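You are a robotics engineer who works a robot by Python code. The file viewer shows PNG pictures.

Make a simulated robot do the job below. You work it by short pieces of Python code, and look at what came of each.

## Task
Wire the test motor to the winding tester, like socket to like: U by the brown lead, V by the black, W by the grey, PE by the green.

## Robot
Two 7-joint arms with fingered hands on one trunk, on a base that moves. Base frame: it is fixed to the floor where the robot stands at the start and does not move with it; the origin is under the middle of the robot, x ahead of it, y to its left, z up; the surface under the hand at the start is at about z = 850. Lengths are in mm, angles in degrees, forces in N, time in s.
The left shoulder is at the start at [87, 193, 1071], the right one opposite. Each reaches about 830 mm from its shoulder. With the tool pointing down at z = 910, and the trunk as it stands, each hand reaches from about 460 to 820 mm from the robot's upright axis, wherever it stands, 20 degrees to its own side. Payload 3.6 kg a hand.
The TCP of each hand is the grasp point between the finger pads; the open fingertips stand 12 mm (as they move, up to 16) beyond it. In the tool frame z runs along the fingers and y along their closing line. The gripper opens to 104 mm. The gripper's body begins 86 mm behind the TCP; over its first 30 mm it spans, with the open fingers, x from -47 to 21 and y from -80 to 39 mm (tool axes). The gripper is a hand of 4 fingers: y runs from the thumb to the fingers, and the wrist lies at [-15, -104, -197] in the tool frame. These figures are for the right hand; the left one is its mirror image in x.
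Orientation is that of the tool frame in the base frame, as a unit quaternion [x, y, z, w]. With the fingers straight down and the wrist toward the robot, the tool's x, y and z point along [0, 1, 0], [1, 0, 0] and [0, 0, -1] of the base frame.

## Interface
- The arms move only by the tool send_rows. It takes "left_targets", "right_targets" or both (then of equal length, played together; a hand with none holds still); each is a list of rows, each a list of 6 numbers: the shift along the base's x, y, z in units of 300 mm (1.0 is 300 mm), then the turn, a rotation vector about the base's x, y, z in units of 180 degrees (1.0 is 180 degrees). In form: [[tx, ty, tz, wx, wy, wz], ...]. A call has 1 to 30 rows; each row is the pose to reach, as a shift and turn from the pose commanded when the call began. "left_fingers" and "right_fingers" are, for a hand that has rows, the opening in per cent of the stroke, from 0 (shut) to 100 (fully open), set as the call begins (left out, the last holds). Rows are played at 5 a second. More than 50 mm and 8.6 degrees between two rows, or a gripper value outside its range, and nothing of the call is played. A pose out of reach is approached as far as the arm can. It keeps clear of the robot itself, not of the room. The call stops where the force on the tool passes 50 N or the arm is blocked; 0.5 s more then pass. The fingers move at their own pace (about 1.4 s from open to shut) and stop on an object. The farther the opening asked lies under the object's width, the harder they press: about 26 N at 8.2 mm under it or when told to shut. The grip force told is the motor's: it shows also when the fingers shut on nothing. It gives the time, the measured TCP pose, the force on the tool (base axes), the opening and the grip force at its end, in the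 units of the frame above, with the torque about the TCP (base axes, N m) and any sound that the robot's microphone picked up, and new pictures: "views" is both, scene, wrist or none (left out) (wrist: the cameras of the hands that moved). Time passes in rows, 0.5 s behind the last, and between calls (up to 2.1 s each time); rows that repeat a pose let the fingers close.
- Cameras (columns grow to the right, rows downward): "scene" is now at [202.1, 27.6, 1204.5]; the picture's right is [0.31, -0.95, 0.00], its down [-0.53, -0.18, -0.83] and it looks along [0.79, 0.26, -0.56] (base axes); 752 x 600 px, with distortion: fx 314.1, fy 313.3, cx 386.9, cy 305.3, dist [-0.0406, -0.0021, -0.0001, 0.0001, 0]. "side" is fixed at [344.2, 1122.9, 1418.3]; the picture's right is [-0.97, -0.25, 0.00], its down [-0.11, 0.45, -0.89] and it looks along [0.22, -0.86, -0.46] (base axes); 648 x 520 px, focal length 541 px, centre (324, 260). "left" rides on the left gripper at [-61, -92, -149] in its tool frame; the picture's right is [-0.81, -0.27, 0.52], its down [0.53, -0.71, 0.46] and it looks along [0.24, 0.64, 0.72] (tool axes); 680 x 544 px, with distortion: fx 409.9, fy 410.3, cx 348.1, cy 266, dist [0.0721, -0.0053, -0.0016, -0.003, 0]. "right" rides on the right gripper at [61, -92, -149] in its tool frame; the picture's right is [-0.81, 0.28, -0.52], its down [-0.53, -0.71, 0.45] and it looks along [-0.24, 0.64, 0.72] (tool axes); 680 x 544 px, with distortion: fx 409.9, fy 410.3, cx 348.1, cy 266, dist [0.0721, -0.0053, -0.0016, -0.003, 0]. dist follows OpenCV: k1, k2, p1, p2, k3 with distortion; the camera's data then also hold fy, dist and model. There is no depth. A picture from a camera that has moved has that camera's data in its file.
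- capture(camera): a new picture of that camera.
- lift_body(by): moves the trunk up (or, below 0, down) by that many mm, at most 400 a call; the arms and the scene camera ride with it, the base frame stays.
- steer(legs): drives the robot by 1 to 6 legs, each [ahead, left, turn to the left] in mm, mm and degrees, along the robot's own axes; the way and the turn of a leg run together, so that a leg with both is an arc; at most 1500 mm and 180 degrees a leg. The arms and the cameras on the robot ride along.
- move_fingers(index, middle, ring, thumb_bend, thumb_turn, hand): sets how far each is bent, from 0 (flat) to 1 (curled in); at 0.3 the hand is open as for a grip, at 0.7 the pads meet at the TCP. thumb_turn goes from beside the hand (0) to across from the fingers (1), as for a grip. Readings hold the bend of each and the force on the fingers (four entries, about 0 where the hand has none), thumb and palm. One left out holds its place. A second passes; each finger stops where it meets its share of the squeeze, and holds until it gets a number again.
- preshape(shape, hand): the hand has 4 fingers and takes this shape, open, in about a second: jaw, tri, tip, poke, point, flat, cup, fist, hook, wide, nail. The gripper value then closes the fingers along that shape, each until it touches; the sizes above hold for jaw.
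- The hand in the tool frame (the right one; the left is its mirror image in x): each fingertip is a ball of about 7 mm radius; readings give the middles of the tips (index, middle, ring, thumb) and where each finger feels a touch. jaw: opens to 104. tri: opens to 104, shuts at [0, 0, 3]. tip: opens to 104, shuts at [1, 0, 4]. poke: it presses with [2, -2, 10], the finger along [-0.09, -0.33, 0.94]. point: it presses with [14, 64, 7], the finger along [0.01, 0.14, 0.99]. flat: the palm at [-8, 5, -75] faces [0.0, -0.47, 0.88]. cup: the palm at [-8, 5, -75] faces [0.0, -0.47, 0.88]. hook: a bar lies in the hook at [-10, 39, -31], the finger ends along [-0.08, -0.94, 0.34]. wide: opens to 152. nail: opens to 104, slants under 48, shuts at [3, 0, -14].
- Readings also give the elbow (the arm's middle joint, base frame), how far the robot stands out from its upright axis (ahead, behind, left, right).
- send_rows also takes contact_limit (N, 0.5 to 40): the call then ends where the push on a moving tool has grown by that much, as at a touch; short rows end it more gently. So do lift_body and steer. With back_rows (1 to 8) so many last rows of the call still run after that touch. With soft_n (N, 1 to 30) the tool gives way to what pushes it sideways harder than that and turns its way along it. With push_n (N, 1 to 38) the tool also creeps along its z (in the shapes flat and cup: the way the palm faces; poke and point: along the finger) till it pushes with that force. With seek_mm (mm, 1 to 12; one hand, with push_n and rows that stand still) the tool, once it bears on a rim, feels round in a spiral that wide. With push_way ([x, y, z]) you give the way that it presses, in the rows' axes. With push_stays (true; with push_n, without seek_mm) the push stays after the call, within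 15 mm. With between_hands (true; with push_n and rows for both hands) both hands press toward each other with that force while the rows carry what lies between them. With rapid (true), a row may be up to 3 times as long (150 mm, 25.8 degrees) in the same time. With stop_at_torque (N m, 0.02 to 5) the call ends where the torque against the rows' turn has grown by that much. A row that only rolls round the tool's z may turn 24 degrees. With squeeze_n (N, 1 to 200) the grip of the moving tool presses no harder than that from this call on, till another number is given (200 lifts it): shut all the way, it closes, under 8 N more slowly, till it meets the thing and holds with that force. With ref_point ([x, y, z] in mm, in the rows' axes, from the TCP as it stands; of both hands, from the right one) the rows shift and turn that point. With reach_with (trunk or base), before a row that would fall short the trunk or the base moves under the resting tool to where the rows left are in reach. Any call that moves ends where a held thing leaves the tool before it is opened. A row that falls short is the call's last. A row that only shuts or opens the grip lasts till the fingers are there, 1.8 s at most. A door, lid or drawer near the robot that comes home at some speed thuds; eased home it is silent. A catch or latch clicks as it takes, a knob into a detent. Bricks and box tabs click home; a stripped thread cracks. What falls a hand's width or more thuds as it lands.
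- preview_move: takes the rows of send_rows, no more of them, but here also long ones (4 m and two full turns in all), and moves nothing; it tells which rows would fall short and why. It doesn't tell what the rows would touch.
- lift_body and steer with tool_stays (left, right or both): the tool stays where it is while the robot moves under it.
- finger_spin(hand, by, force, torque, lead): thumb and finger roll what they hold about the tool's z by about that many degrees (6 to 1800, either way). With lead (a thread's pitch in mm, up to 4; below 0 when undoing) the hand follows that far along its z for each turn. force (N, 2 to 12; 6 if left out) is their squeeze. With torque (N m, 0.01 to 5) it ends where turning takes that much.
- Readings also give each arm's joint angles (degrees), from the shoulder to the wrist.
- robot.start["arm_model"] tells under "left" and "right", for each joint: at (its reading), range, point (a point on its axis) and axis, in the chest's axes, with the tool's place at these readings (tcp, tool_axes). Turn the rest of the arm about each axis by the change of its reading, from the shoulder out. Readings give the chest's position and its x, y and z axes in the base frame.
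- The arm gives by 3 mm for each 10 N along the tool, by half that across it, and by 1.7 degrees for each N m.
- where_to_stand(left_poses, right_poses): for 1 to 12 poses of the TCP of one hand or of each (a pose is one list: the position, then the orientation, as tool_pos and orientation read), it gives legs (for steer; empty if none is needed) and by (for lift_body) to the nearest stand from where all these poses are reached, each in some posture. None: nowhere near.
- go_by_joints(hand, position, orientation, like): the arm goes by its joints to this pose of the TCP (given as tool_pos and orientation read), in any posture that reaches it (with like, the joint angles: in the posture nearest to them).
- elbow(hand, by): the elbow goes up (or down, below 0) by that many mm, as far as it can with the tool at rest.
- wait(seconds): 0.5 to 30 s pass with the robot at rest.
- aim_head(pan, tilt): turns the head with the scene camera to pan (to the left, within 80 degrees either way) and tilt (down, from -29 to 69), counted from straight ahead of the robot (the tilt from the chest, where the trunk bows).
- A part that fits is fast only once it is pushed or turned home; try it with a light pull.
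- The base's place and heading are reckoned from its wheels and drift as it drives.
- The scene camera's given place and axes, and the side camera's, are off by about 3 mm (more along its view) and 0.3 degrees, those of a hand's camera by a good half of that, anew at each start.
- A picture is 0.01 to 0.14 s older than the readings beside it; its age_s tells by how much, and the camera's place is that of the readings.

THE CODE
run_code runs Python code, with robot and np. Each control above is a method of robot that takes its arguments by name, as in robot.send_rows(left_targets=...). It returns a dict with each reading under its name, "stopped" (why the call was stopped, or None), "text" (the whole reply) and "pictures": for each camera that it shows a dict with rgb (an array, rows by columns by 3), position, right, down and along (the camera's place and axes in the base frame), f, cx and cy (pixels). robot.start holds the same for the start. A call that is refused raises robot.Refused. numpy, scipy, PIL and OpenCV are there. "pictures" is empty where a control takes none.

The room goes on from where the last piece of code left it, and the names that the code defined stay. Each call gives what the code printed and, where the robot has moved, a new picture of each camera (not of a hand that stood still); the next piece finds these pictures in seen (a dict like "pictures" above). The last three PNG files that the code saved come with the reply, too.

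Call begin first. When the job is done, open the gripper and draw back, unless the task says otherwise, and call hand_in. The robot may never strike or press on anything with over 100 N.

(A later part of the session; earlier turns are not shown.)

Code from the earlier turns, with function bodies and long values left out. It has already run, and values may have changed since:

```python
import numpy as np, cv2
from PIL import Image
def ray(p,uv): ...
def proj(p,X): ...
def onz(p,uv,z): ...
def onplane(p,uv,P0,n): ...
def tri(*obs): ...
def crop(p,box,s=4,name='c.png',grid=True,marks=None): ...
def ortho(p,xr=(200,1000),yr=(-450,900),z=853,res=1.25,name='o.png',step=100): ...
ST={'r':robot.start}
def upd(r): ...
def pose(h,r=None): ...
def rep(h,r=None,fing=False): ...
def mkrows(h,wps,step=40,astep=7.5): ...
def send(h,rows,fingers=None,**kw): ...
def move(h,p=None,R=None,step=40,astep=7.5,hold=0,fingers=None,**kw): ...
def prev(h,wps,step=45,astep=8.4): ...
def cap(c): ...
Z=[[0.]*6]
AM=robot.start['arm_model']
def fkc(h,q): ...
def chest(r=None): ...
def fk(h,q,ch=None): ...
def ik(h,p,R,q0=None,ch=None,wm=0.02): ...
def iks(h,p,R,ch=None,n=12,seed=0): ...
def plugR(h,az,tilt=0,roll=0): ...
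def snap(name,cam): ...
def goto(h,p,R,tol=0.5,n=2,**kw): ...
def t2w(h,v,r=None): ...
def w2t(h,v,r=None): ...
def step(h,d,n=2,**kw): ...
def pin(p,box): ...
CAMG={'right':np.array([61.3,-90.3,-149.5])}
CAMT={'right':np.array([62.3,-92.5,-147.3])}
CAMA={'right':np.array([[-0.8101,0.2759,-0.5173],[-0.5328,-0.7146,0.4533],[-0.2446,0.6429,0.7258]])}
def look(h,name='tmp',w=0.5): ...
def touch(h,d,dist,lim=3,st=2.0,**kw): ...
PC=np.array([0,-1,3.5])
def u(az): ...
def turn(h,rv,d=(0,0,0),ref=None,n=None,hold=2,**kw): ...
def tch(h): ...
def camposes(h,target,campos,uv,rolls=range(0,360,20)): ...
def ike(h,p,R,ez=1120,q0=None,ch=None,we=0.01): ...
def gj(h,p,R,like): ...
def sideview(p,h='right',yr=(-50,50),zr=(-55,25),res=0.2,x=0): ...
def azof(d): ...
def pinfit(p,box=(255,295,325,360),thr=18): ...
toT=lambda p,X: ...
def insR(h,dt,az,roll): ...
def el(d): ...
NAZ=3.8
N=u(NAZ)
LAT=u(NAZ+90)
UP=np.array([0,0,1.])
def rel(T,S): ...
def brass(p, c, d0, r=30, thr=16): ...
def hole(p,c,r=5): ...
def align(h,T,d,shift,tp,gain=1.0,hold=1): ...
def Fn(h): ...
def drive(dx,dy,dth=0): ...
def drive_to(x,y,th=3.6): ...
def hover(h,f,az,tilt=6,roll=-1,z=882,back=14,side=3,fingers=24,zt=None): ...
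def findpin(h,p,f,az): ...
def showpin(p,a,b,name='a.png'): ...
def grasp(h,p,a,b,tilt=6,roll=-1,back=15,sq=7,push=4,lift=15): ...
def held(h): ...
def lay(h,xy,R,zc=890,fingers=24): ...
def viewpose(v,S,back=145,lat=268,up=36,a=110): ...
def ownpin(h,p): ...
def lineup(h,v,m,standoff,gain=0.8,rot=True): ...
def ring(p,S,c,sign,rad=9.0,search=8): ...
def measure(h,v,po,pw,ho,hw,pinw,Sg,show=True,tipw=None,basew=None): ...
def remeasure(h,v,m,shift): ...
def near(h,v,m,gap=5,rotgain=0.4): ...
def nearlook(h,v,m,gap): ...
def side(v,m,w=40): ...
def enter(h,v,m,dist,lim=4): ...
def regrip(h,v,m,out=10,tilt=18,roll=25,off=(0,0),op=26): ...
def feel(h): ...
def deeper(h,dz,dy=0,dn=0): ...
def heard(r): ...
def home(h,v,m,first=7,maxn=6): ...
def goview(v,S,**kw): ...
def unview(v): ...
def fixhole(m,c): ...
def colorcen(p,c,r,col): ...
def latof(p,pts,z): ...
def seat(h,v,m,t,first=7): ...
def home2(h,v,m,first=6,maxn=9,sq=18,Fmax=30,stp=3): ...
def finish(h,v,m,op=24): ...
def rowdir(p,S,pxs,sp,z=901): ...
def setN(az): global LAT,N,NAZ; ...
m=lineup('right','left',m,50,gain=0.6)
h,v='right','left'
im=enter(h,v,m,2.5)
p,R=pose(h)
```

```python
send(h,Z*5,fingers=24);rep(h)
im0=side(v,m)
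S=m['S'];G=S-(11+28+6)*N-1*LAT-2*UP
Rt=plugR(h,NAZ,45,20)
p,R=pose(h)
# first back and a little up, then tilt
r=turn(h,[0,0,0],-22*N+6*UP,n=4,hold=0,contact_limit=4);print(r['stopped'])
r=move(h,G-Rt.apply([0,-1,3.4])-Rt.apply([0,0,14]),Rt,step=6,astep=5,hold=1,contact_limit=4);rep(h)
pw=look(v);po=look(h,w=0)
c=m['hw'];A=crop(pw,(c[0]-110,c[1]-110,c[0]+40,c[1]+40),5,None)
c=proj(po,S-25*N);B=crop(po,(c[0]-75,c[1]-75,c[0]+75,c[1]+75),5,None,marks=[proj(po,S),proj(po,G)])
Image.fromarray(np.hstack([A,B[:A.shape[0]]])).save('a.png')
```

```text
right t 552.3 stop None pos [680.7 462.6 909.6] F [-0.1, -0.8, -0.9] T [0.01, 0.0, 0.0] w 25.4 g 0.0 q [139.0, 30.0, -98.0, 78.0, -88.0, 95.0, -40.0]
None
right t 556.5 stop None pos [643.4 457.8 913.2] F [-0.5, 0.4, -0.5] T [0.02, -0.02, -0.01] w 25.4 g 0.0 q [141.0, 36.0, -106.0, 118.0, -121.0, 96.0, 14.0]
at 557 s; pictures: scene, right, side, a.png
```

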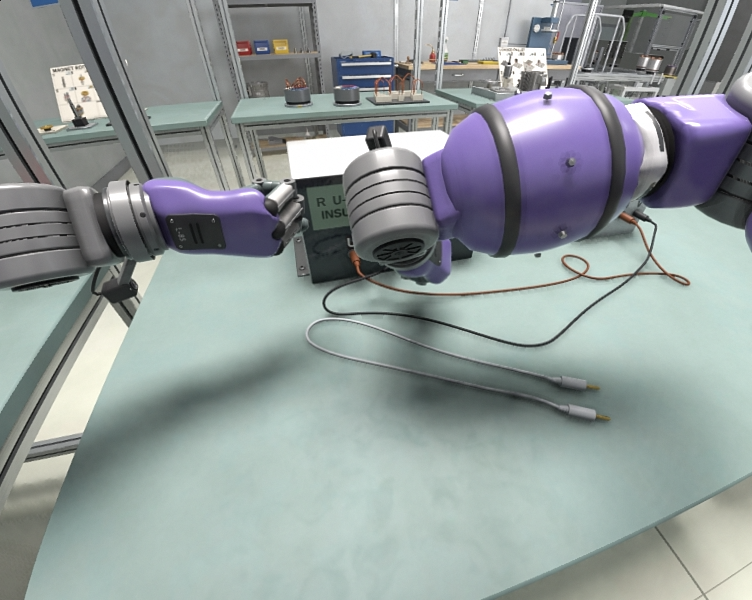

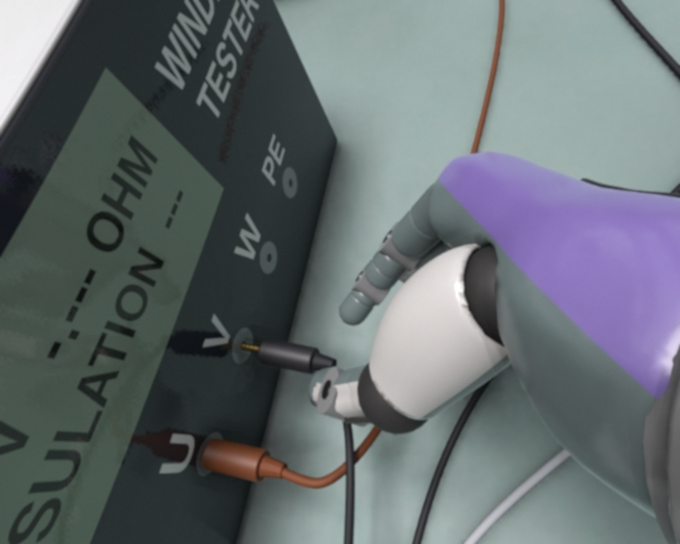

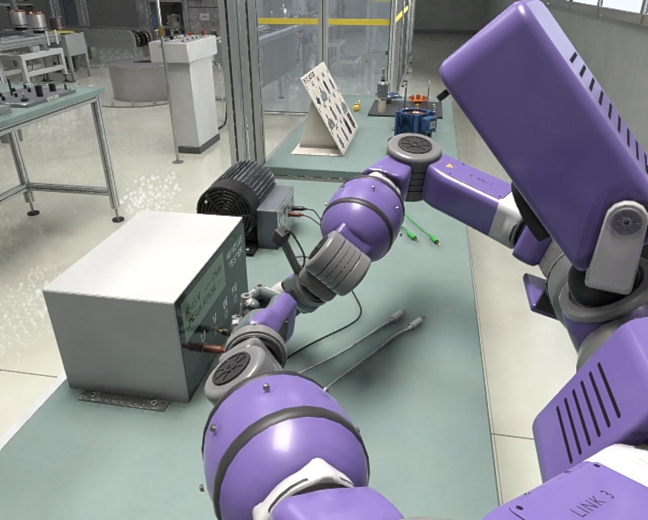

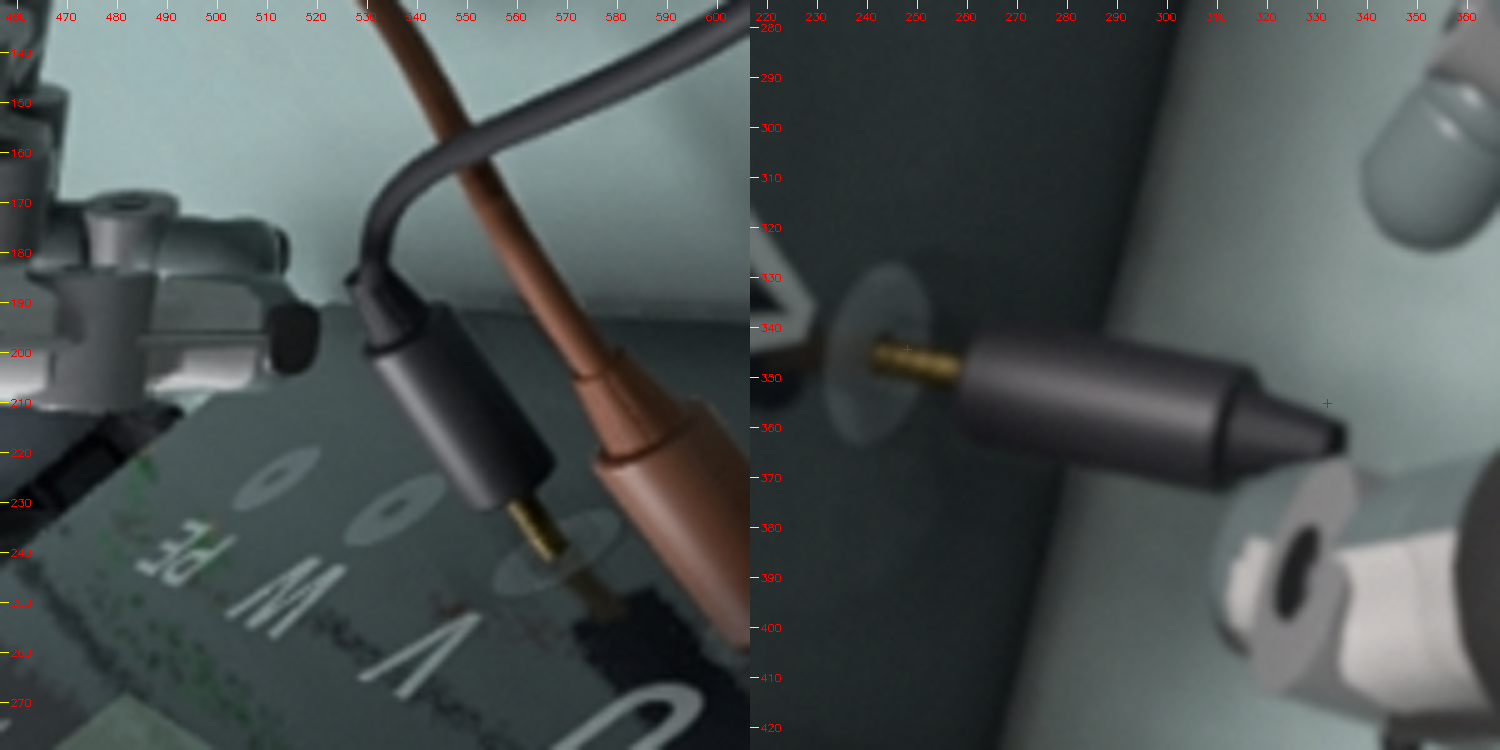

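```python
Hh,e0=tri((po,(241.8,345.3)),(pw,(567.7,240)));Br,e1=tri((po,(312.5,360.3)),(pw,(537.5,194.5)));Te,e2=tri((po,(333.5,362.5)),(pw,(530.5,184.5)))
print(rel(S,Hh),e0,rel(S,Br),e1,rel(S,Te),e2, 'tcp',po['tp'],pose(h)[0])
G2=Br+0.6*(Te-Br);print(rel(S,G2))
d=G2-(po['tp']+po['tR'].apply([0,-1,3.4]));print(d,po['tR'].inv().apply(d))
```

```text
[-0.87  0.64  1.05] [3.04 3.04] [-40.15   2.4   -1.02] [3.69 3.69] [-49.46   1.91  -1.9 ] [2.74 2.74] tcp [643.66 458.74 913.36] [643.3 458.  913.5]
[-45.74   2.1   -1.55]
[  7.58   6.15 -11.08] [-2.91 -1.26 14.42]
at 557 s; pictures: none, as the robot has not moved
```

```python
tips=po['tp']+po['tR'].apply(po['tips'][[0,3]]);pin_=po['tp']+po['tR'].apply([0,-1,3.4])
print(proj(pw,tips),proj(pw,pin_),proj(pw,S),proj(m['pw'],S),pw['position']-m['pw']['position'],po['position']-po['rawpos'])
A=crop(pw,(460,140,610,290),5,None,marks=list(proj(pw,tips))+[proj(pw,pin_),proj(pw,S)])
B=crop(po,(230,280,380,430),5,None,marks=list(proj(po,tips))+[proj(po,pin_),proj(po,S)])
Image.fromarray(np.hstack([A,B])).save('a.png')
```

```text
[[509.51 187.81]
 [512.58 200.99]] [511.03 194.37] [569.91 244.05] [570.11 244.21] [0.1 0.1 0. ] [1.66 1.83 0.1 ]
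at 557 s; pictures: a.png
```

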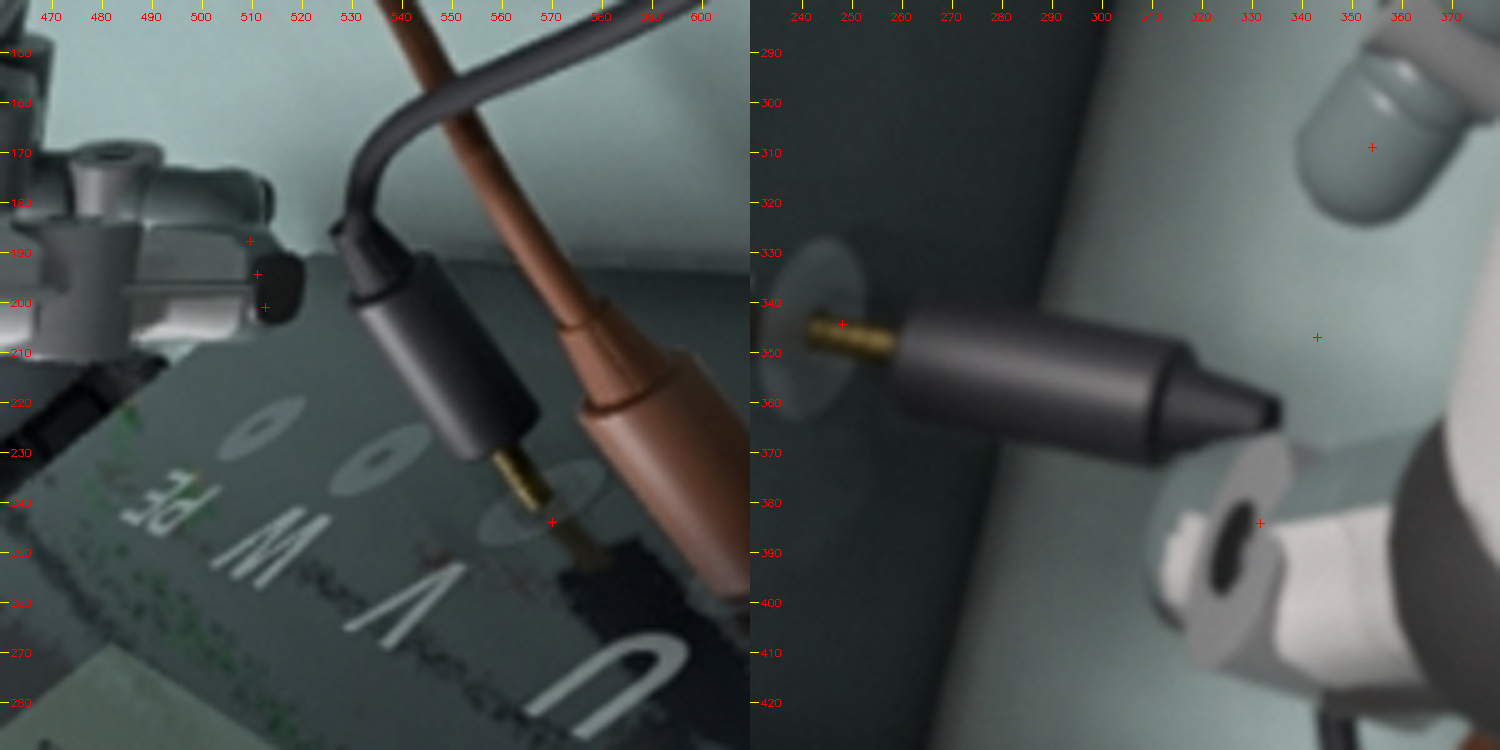

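```python
off=np.array([2.3,5.5])
Hh,e0=tri((po,(241.8,345.3)),(pw,np.array((567.7,240))+off));Br,e1=tri((po,(312.5,360.3)),(pw,np.array((537.5,194.5))+off));Te,e2=tri((po,(333.5,362.5)),(pw,np.array((530.5,184.5))+off))
print(rel(S,Hh),e0,rel(S,Br),e1,rel(S,Te),e2)
G2=Br+0.6*(Te-Br);d=G2-(po['tp']+po['tR'].apply([0,-1,3.4]));print(rel(S,G2),po['tR'].inv().apply(d))
r=turn(h,[0,0,0],d,n=5,hold=1,contact_limit=4);rep(h)
t=feel(h)
pw=look(v);po=look(h,w=0)
A=crop(pw,(460,140,610,290),5,None)
B=crop(po,(230,280,380,430),5,None)
Image.fromarray(np.hstack([A,B])).save('a.png')
```

```text
[1.36 0.94 1.25] [1.02 1.02] [-38.14   2.68  -0.63] [1.67 1.67] [-47.51   2.21  -1.42] [0.72 0.72]
[-43.76   2.4   -1.11] [-1.29 -1.67 15.6 ]
right t 558.6 stop None pos [652.8 463.1 901.9] F [-0.7, 0.5, 0.4] T [0.02, -0.02, 0.03] w 25.4 g 0.0 q [139.0, 35.0, -107.0, 116.0, -122.0, 94.0, 13.0]
right t 563.5 stop None pos [652.4 463.  902.1] F [0.1, -0.9, 1.1] T [0.02, -0.01, -0.01] w 0.0 g 3.0 q [139.0, 35.0, -107.0, 116.0, -122.0, 94.0, 13.0]
touch None [2.6, 0.8, 3.5] [-0.3, -8.7, 3.4] [0.0, 0.0, 0.0, 0.0, 0.0, 0.0]
at 564 s; pictures: scene, right, side, a.png
```

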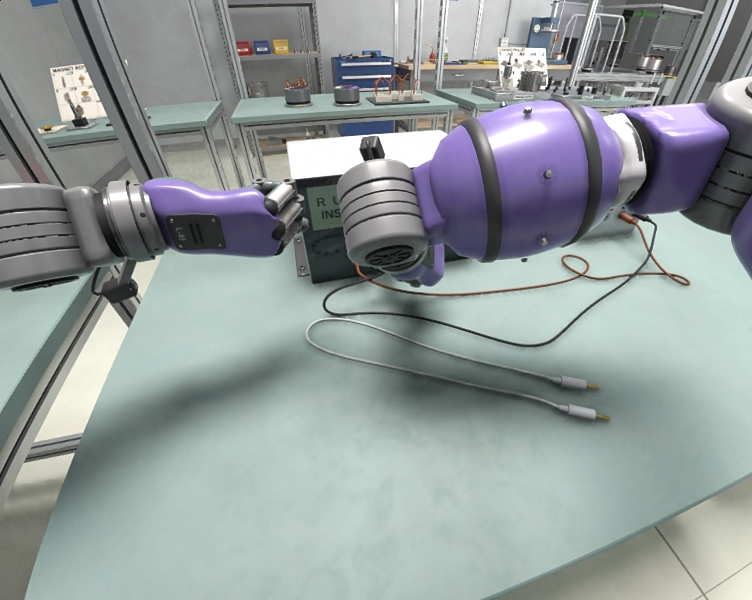

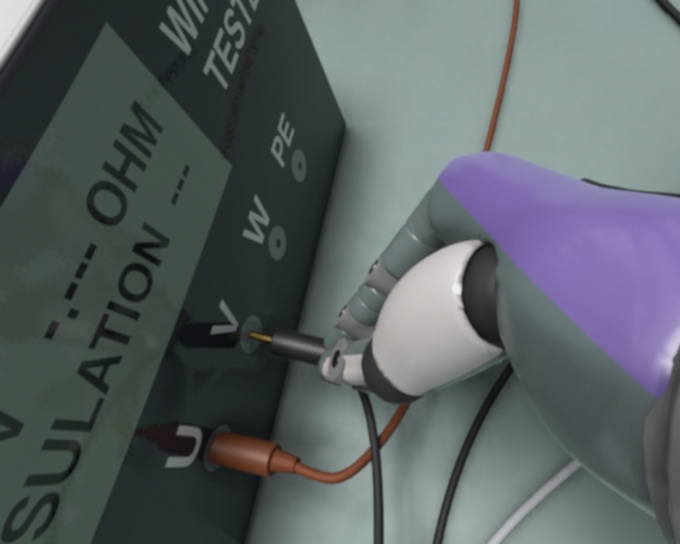

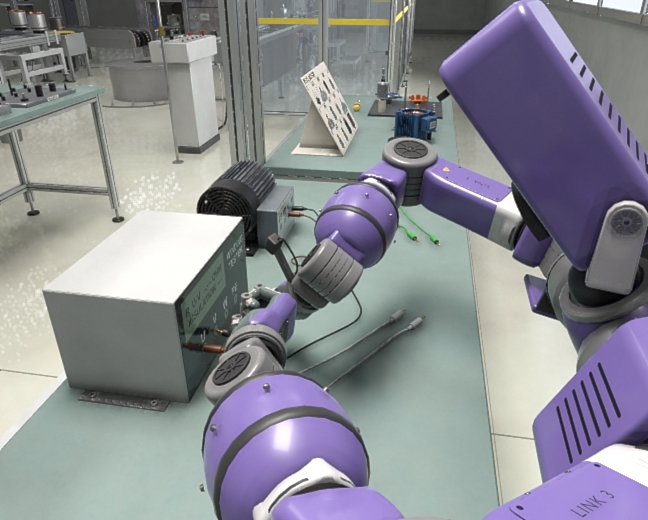

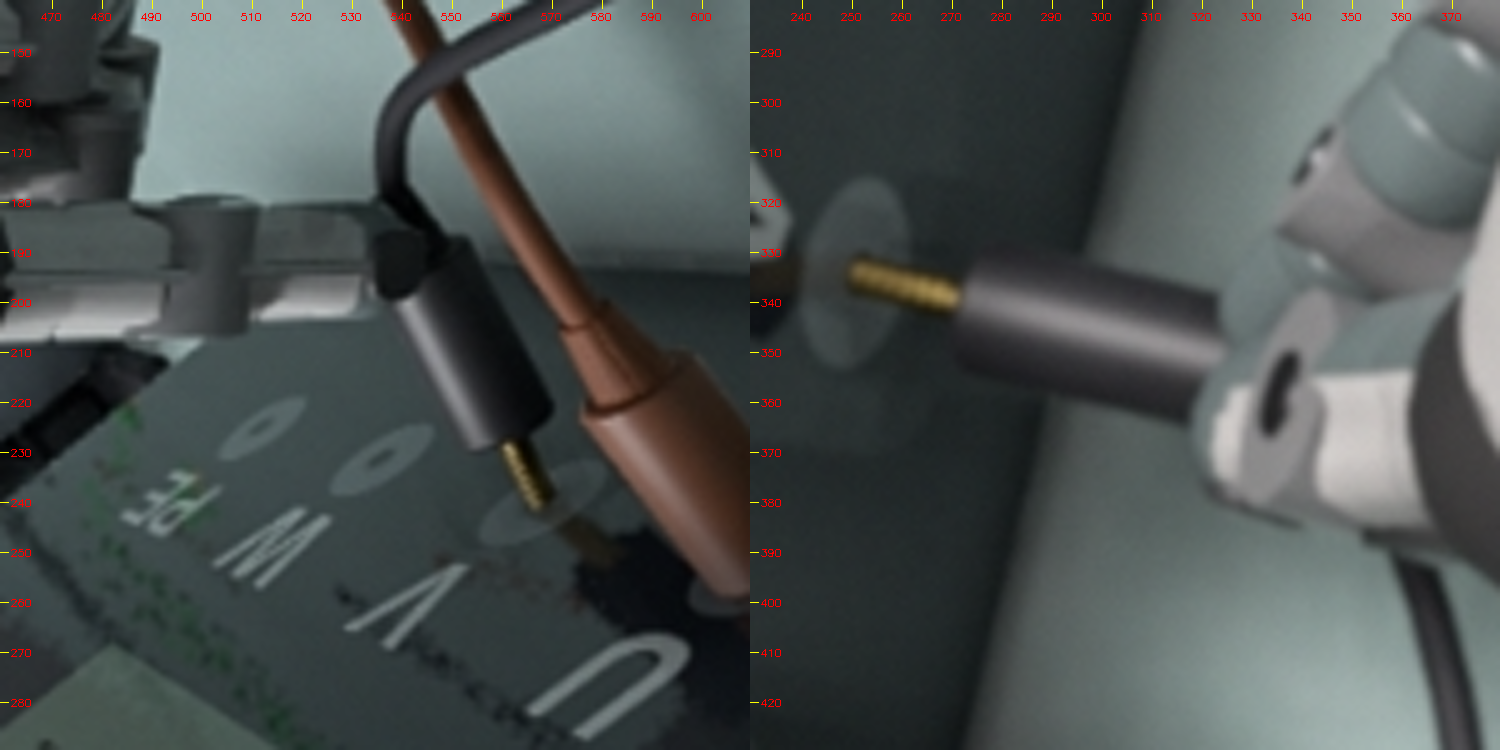

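```python
send(h,Z*4,fingers=22);rep(h)
pw=look(v);po=look(h,w=0)
tips=po['tp']+po['tR'].apply(po['tips'][[0,3]]);pin_=po['tp']+po['tR'].apply([0,-1,3.4]);print(po['tips'])
A=crop(pw,(490,150,590,250),7,None,marks=list(proj(pw,tips)-off)+[proj(pw,pin_)-off])
B=crop(po,(270,290,370,390),7,None,marks=list(proj(po,tips))+[proj(po,pin_)])
Image.fromarray(np.hstack([A,B])).save('a.png')
```

```text
right t 565.6 stop None pos [652.7 463.2 901.8] F [-0.2, -0.6, -0.3] T [-0.02, -0.01, 0.01] w 21.9 g 0.1 q [139.0, 35.0, -107.0, 116.0, -122.0, 94.0, 13.0]
[[ -0.1  19.1   3.9]
 [ -7.9  -4.3 -46.7]
 [-24.4  -6.6 -56.7]
 [ -0.2 -19.5   2.8]]
at 566 s; pictures: scene, right, side, a.png
```

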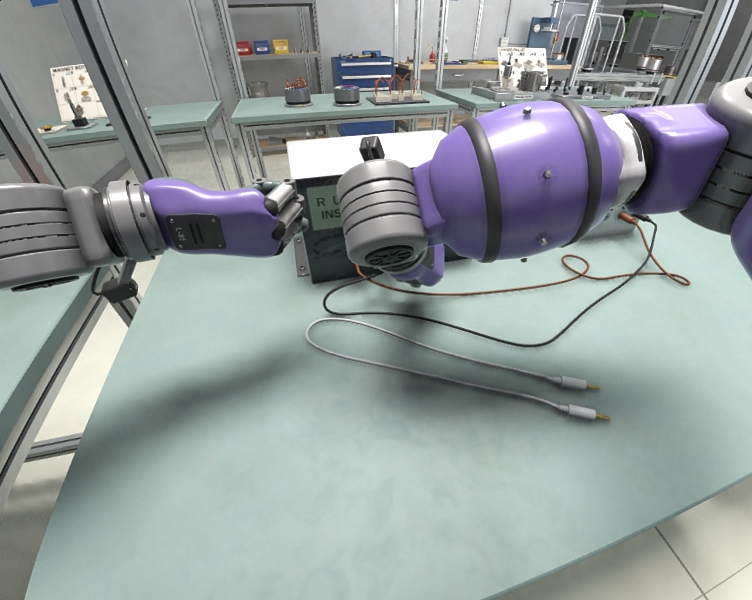

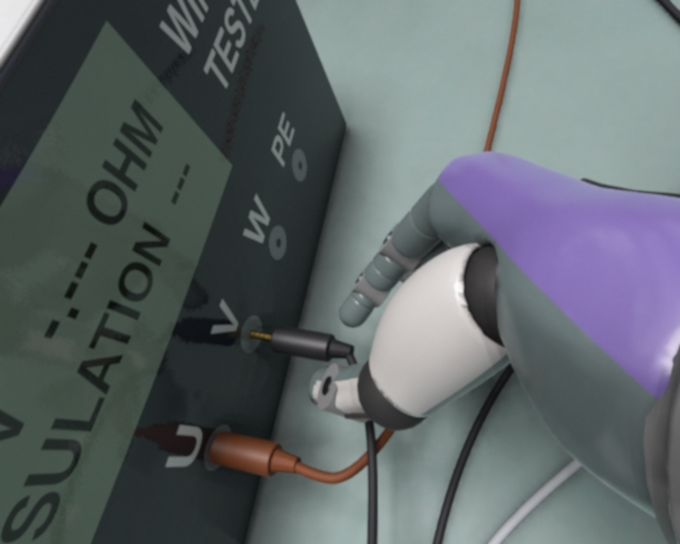

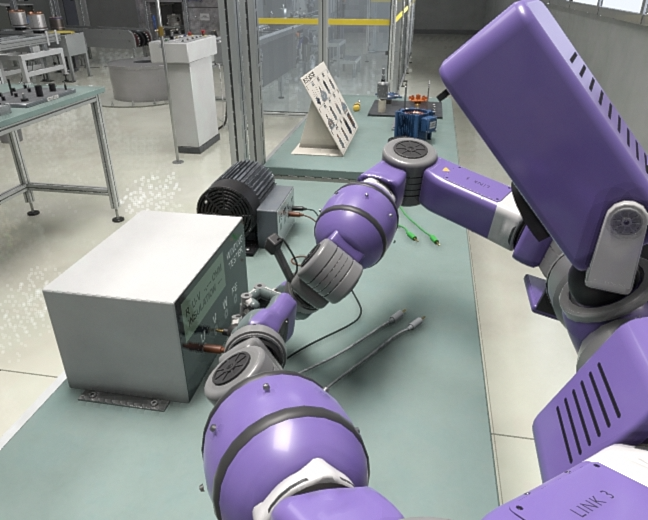

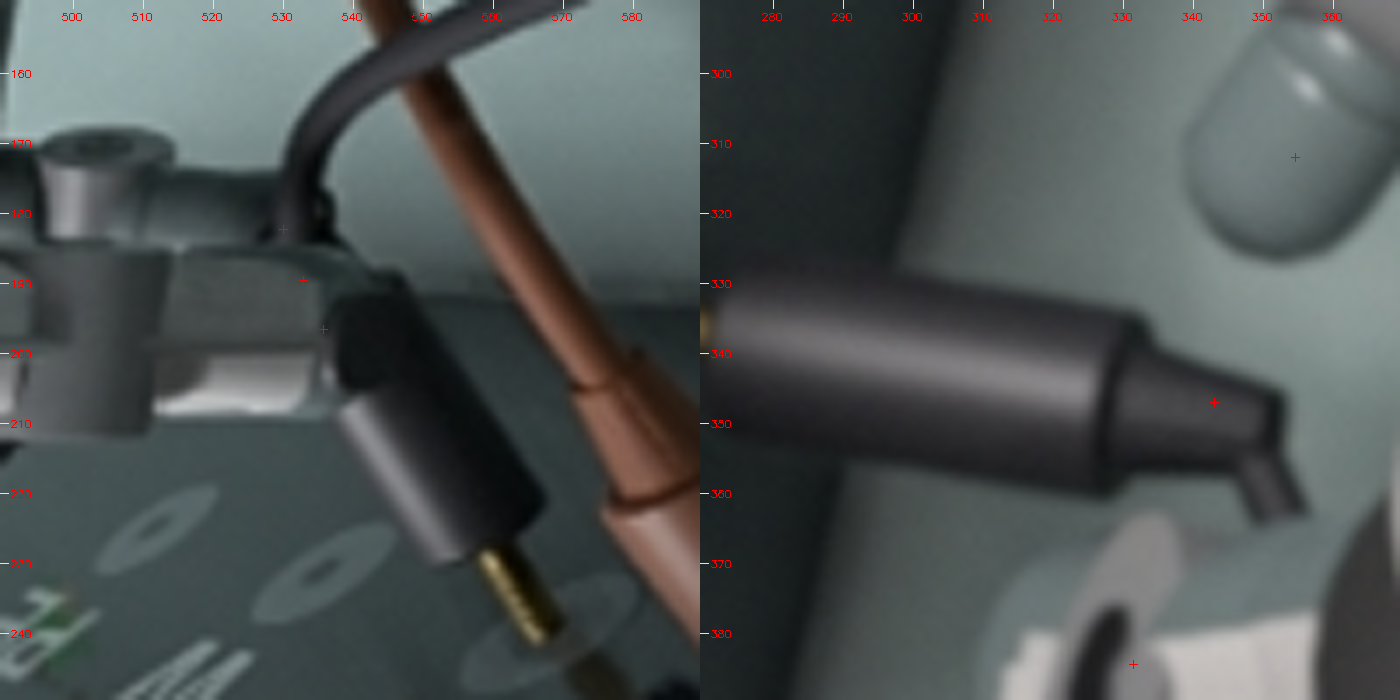

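```python
t=deeper(h,6,dy=-1,dn=-1.5)
pw=look(v);po=look(h,w=0)
A=crop(pw,(490,150,590,250),7,None)
B=crop(po,(250,290,350,390),7,None)
Image.fromarray(np.hstack([A,B])).save('a.png')
```

```text
right t 571.8 stop None pos [654.  464.6 899. ] F [-2.3, -1.4, 0.8] T [-0.01, -0.03, -0.04] w 0.3 g 4.8 q [139.0, 34.0, -107.0, 115.0, -123.0, 94.0, 13.0]
touch [[3.9333333333333336, 6.833333333333333, 5.966666666666666], [2.1666666666666665, -2.9666666666666663, 4.3]] [1.3, 10.0, 4.7] [-0.5, -9.0, 3.6] [6.7, 0.1, 0.1, 0.1, 5.0, 0.1]
at 572 s; pictures: scene, right, side, a.png
```

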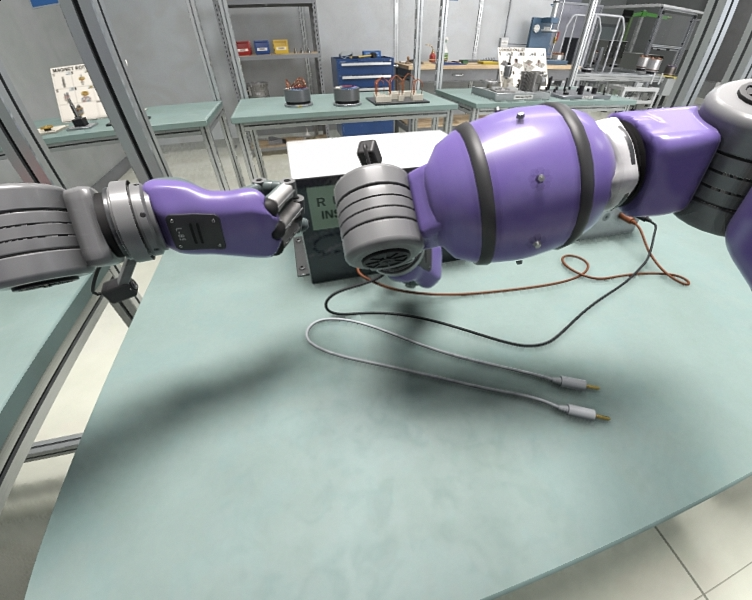

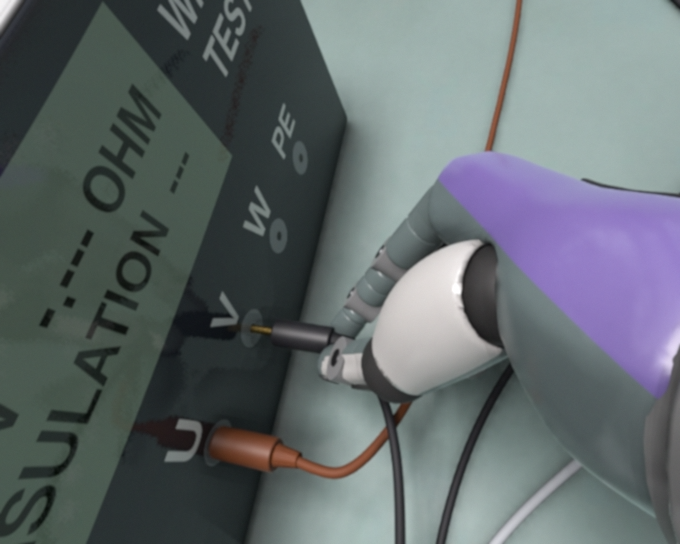

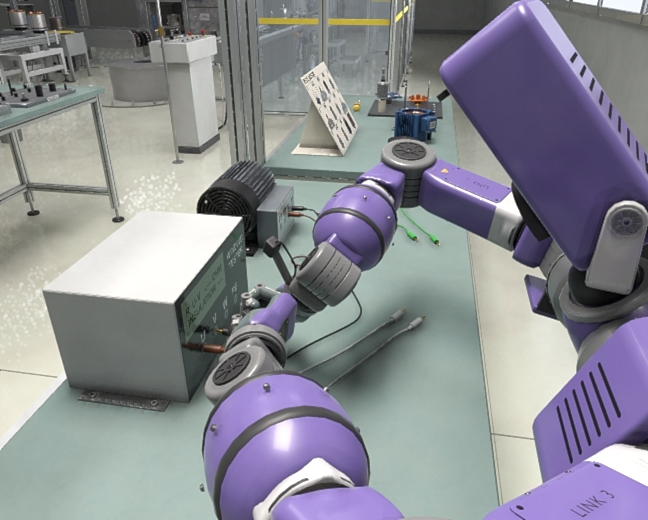

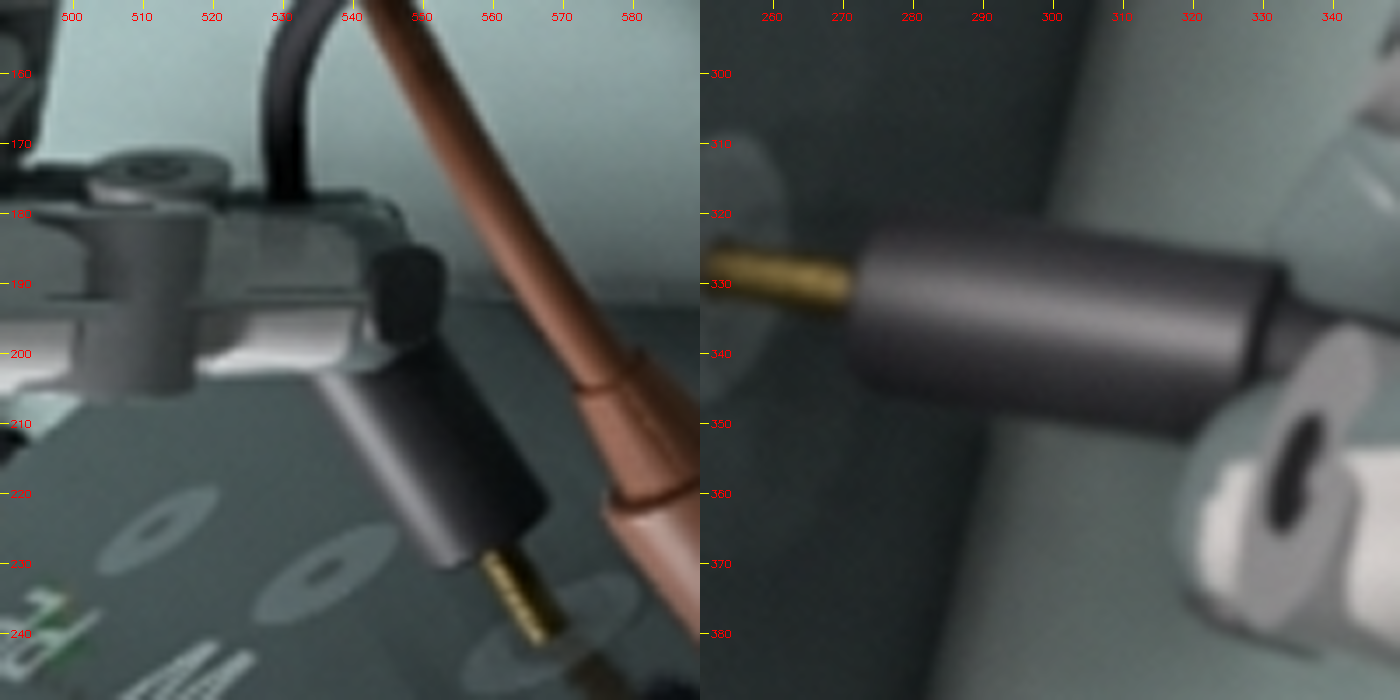

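```python
turn(h,[0,0,0],2*UP+1.5*N,n=2,hold=1);rep(h)
print(home2(h,v,m))
```

```text
right t 573.0 stop None pos [655.4 467.2 900.3] F [-3.2, -1.9, 0.5] T [0.0, 0.04, -0.05] w 0.3 g 4.9 q [139.0, 34.0, -107.0, 115.0, -122.0, 94.0, 13.0]
right t 574.7 stop None pos [655.5 467.1 900.3] F [-3.7, -1.1, -0.4] T [0.02, 0.05, -0.08] w 0.5 g 18.1 q [139.0, 34.0, -107.0, 115.0, -122.0, 94.0, 13.0]
[[2.9, 6.2, 4.7], None, None, [1.1, -2.0, 2.6]]
None [ 4.86 -1.75  0.1 ] F [-5.36 -1.65 -0.36] g 17.6 [[2.0, 5.6, 4.7], [0.6, -1.2, 2.4]] []
None [ 7.82 -1.21  0.1 ] F [-8.71 -1.83 -0.31] g 17.9 [[3.3, 6.7, 4.3], [1.1, -2.8, 2.8]] []
None [10.13 -2.33  0.7 ] F [-8.76 -2.   -0.11] g 18.3 [[2.5, 5.5, 4.9], [1.2, -1.9, 2.8]] []
None [11.31 -1.53  1.3 ] F [-9.41 -2.35 -0.37] g 17.8 [[3.3, 6.0, 5.3], [1.1, -2.0, 2.6]] ['heard: snap']
True
at 582 s; pictures: scene, right, side, b.png
```

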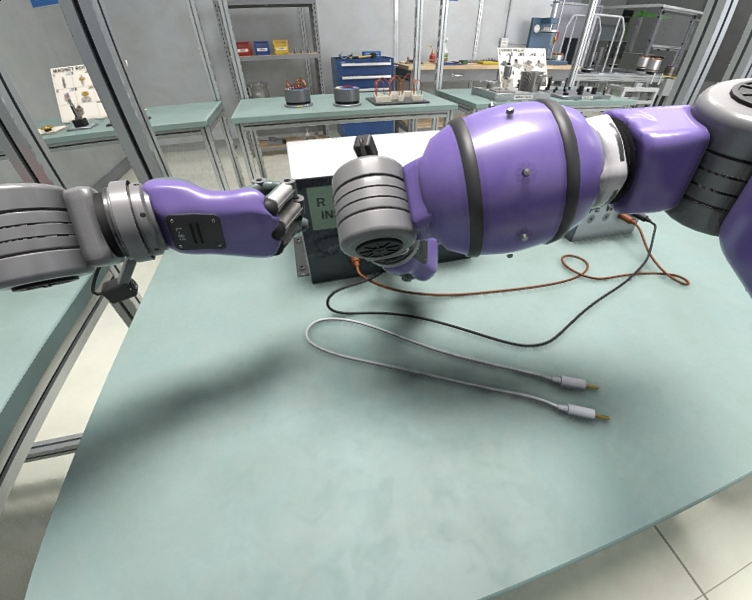

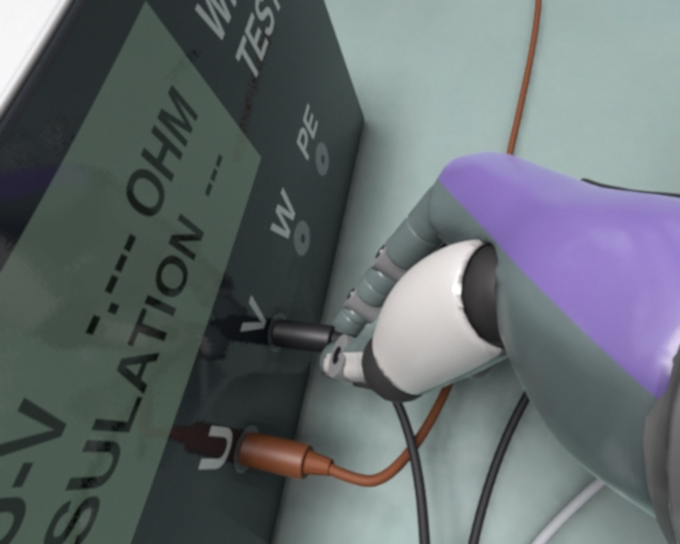

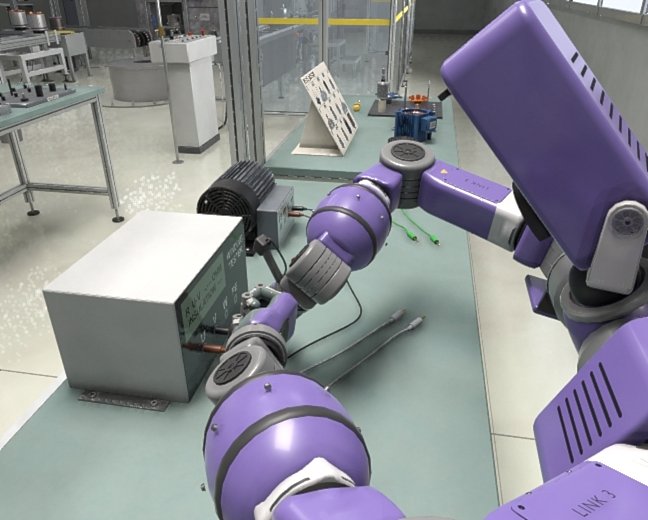

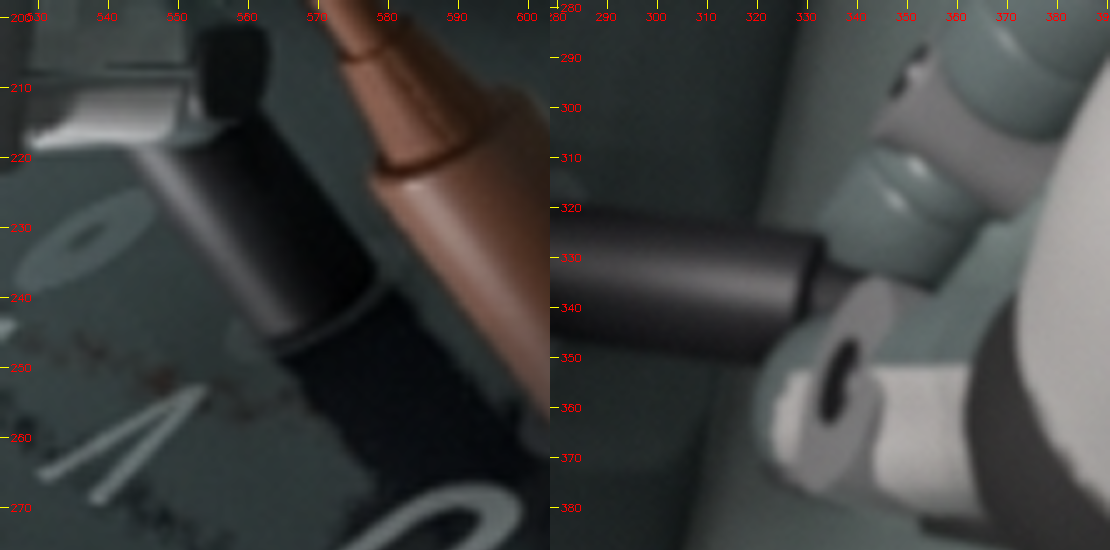

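```python
finish(h,v,m)
```

```text
pull 3.6 []
right t 589.4 stop None pos [647.4 458.  964.9] F [-0.1, -0.7, 0.0] T [0.02, -0.03, -0.01] w 27.8 g 0.0 q [146.0, 36.0, -102.0, 116.0, -115.0, 98.0, 9.0]
at 590 s; pictures: scene, right, side, a.png
```

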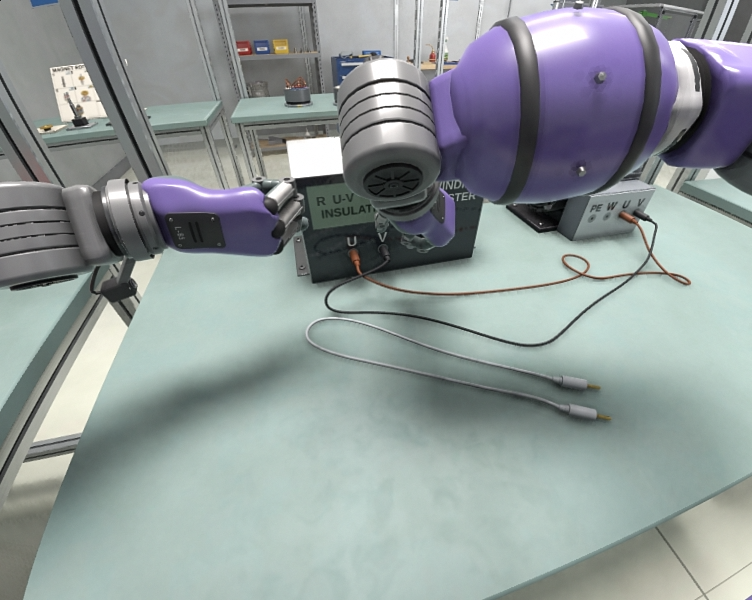

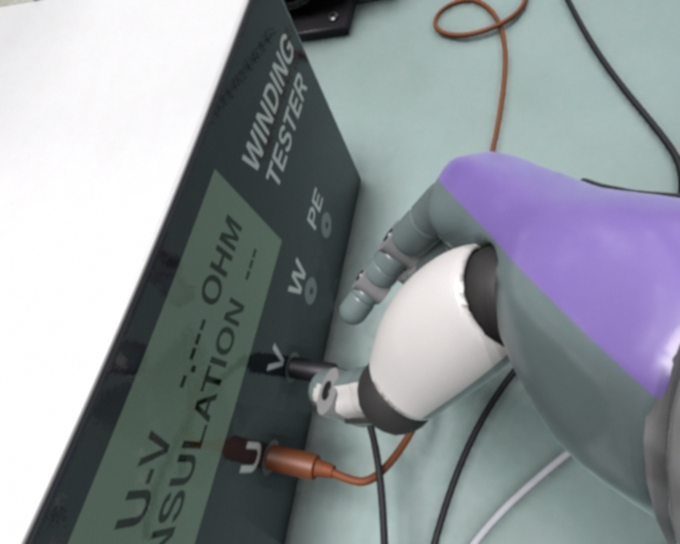

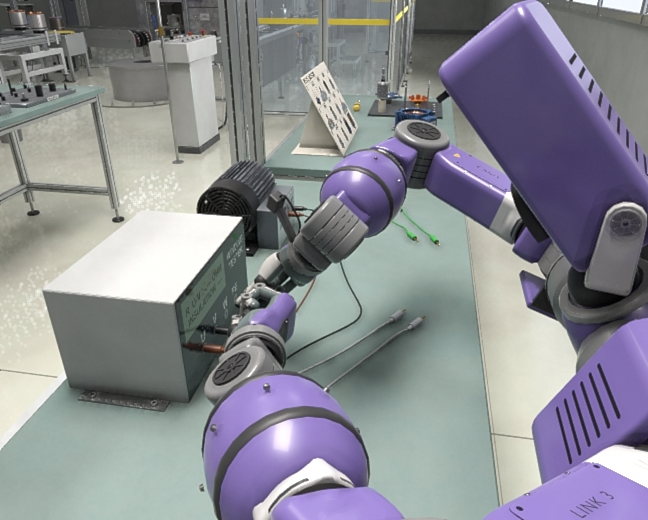

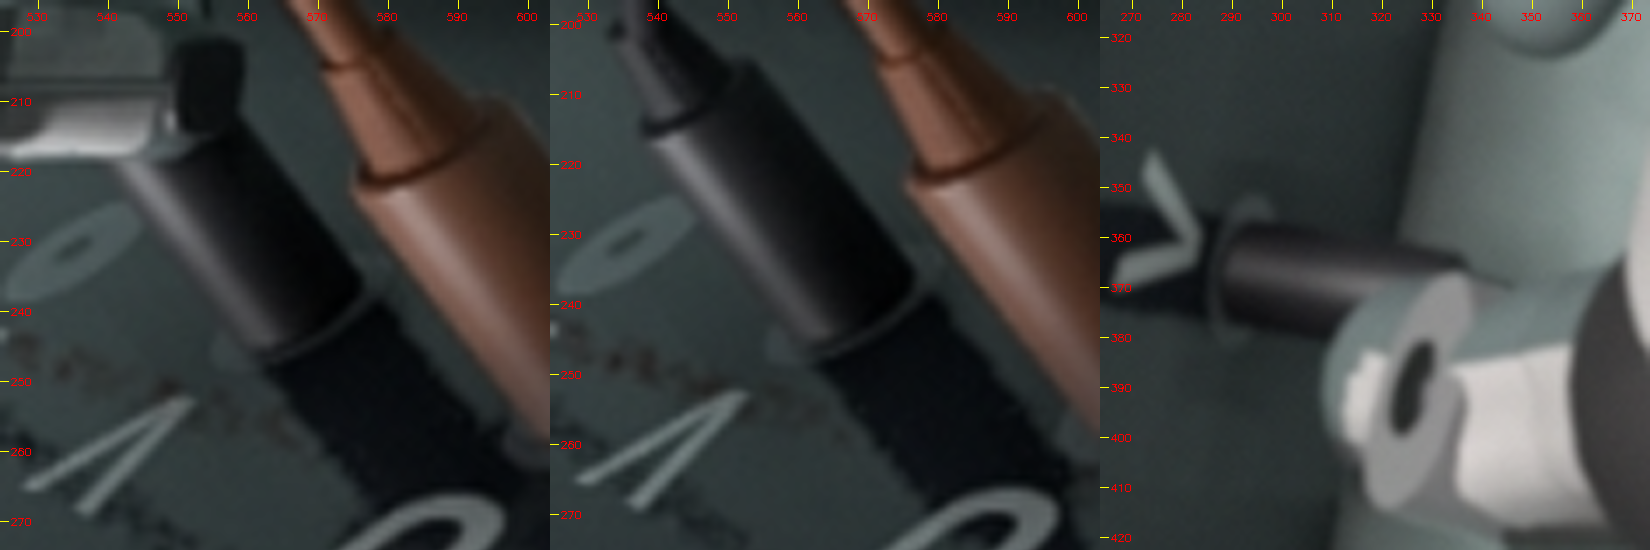

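```python
print(CAMG,CAMT,CAMA)
r=turn(h,[0,0,0],-70*N-60*LAT+50*UP,hold=0);rep(h)
unview('left')
print(ST['r']['robot x, y, heading'])
```

```text
{'right': array([  61.3,  -90.3, -149.5]), 'left': array([ -61.9,  -91.8, -148.9])} {'right': array([  62.3,  -92.5, -147.3])} {'right': array([[-0.81,  0.28, -0.52],
       [-0.53, -0.71,  0.45],
       [-0.24,  0.64,  0.73]]), 'left': array([[-0.81, -0.27,  0.52],
       [ 0.53, -0.71,  0.46],
       [ 0.24,  0.65,  0.72]])}
right t 591.1 stop None pos [ 581.5  392.9 1013.9] F [-0.1, 0.3, -0.4] T [-0.01, -0.01, 0.0] w 27.8 g 0.1 q [154.0, 51.0, -97.0, 131.0, -107.0, 104.0, 5.0]
left t 593.4 stop None pos [ 519.4  723.5 1164.1] F [0.1, -0.2, -0.1] T [0.0, 0.01, 0.01] w 0.2 g 0.1 q [27.0, 109.0, 24.0, 119.0, 11.0, 40.0, 5.0]
[145.5, 1038.4, 1168.0]
[51.2, 543.1, 4.8]
at 593 s; pictures: scene, right, left, side
```

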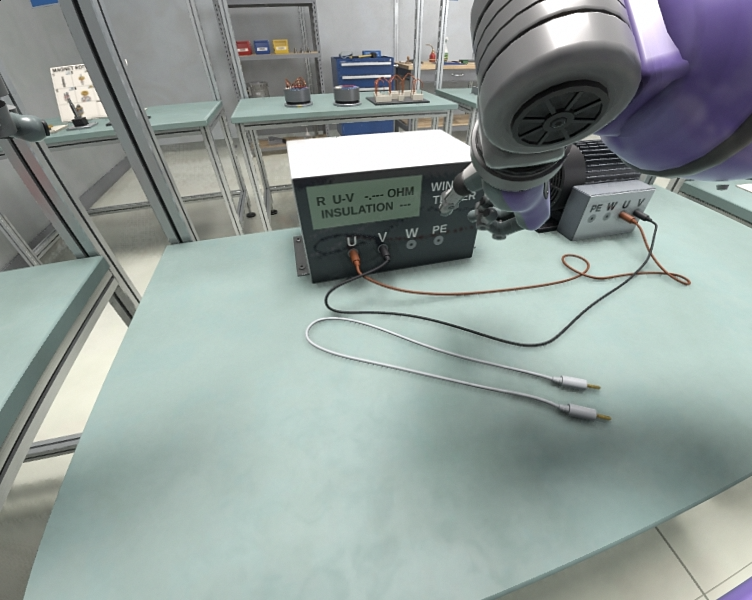

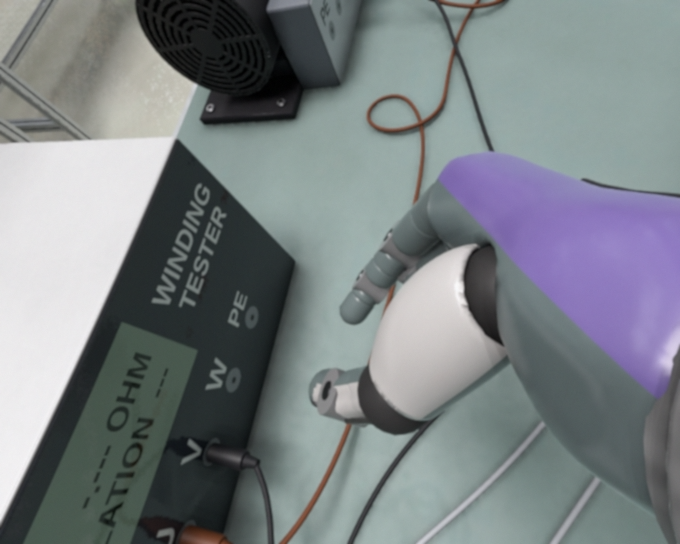

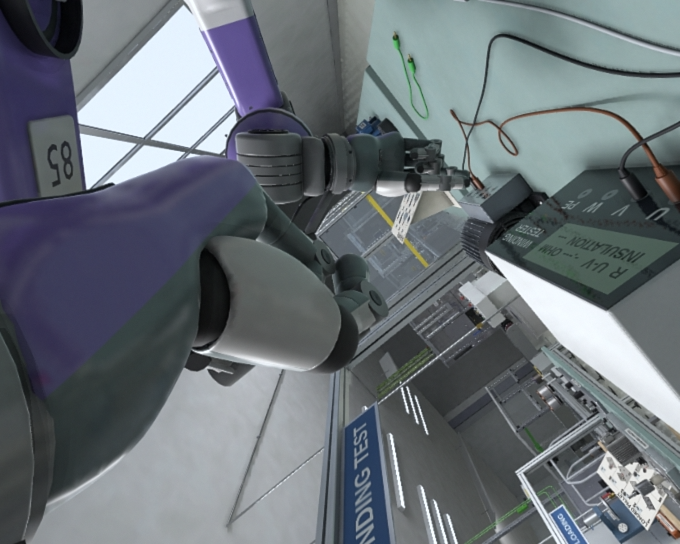

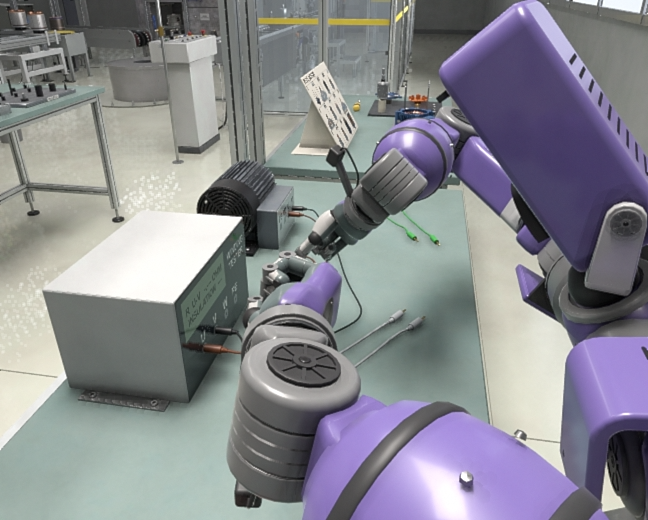

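```python
print(AM['left']['range'],AM['right']['range'])
r=drive_to(-70,170,4.8)
print(pose('left')[0],pose('right')[0]);print({k:r[k] for k in r if 'chest' in k})
r=upd(robot.aim_head(pan=0,tilt=42));sc=snap('sc','scene');ortho(sc,xr=(250,850),yr=(-450,750),res=1.0)
```

```text
[[-66.0, 170.0], [-23.0, 147.0], [-147.0, 147.0], [2.0, 144.0], [-164.0, 164.0], [-115.0, 115.0], [-172.0, 172.0]] [[-66.0, 170.0], [-23.0, 147.0], [-147.0, 147.0], [2.0, 144.0], [-164.0, 164.0], [-115.0, 115.0], [-172.0, 172.0]]
drive None [-63.5, 167.9, 5.0]
[ 398.6  347.1 1163.6] [ 463.3   16.5 1014.7]
{'chest position': [6.1, 171.6, 1069.7], 'chest axes': [[0.817, 0.0678, -0.5726], [-0.0828, 0.9966, -0.0001], [0.5707, 0.0475, 0.8198]]}
at 598 s; pictures: scene, right, left, side, o.png
```

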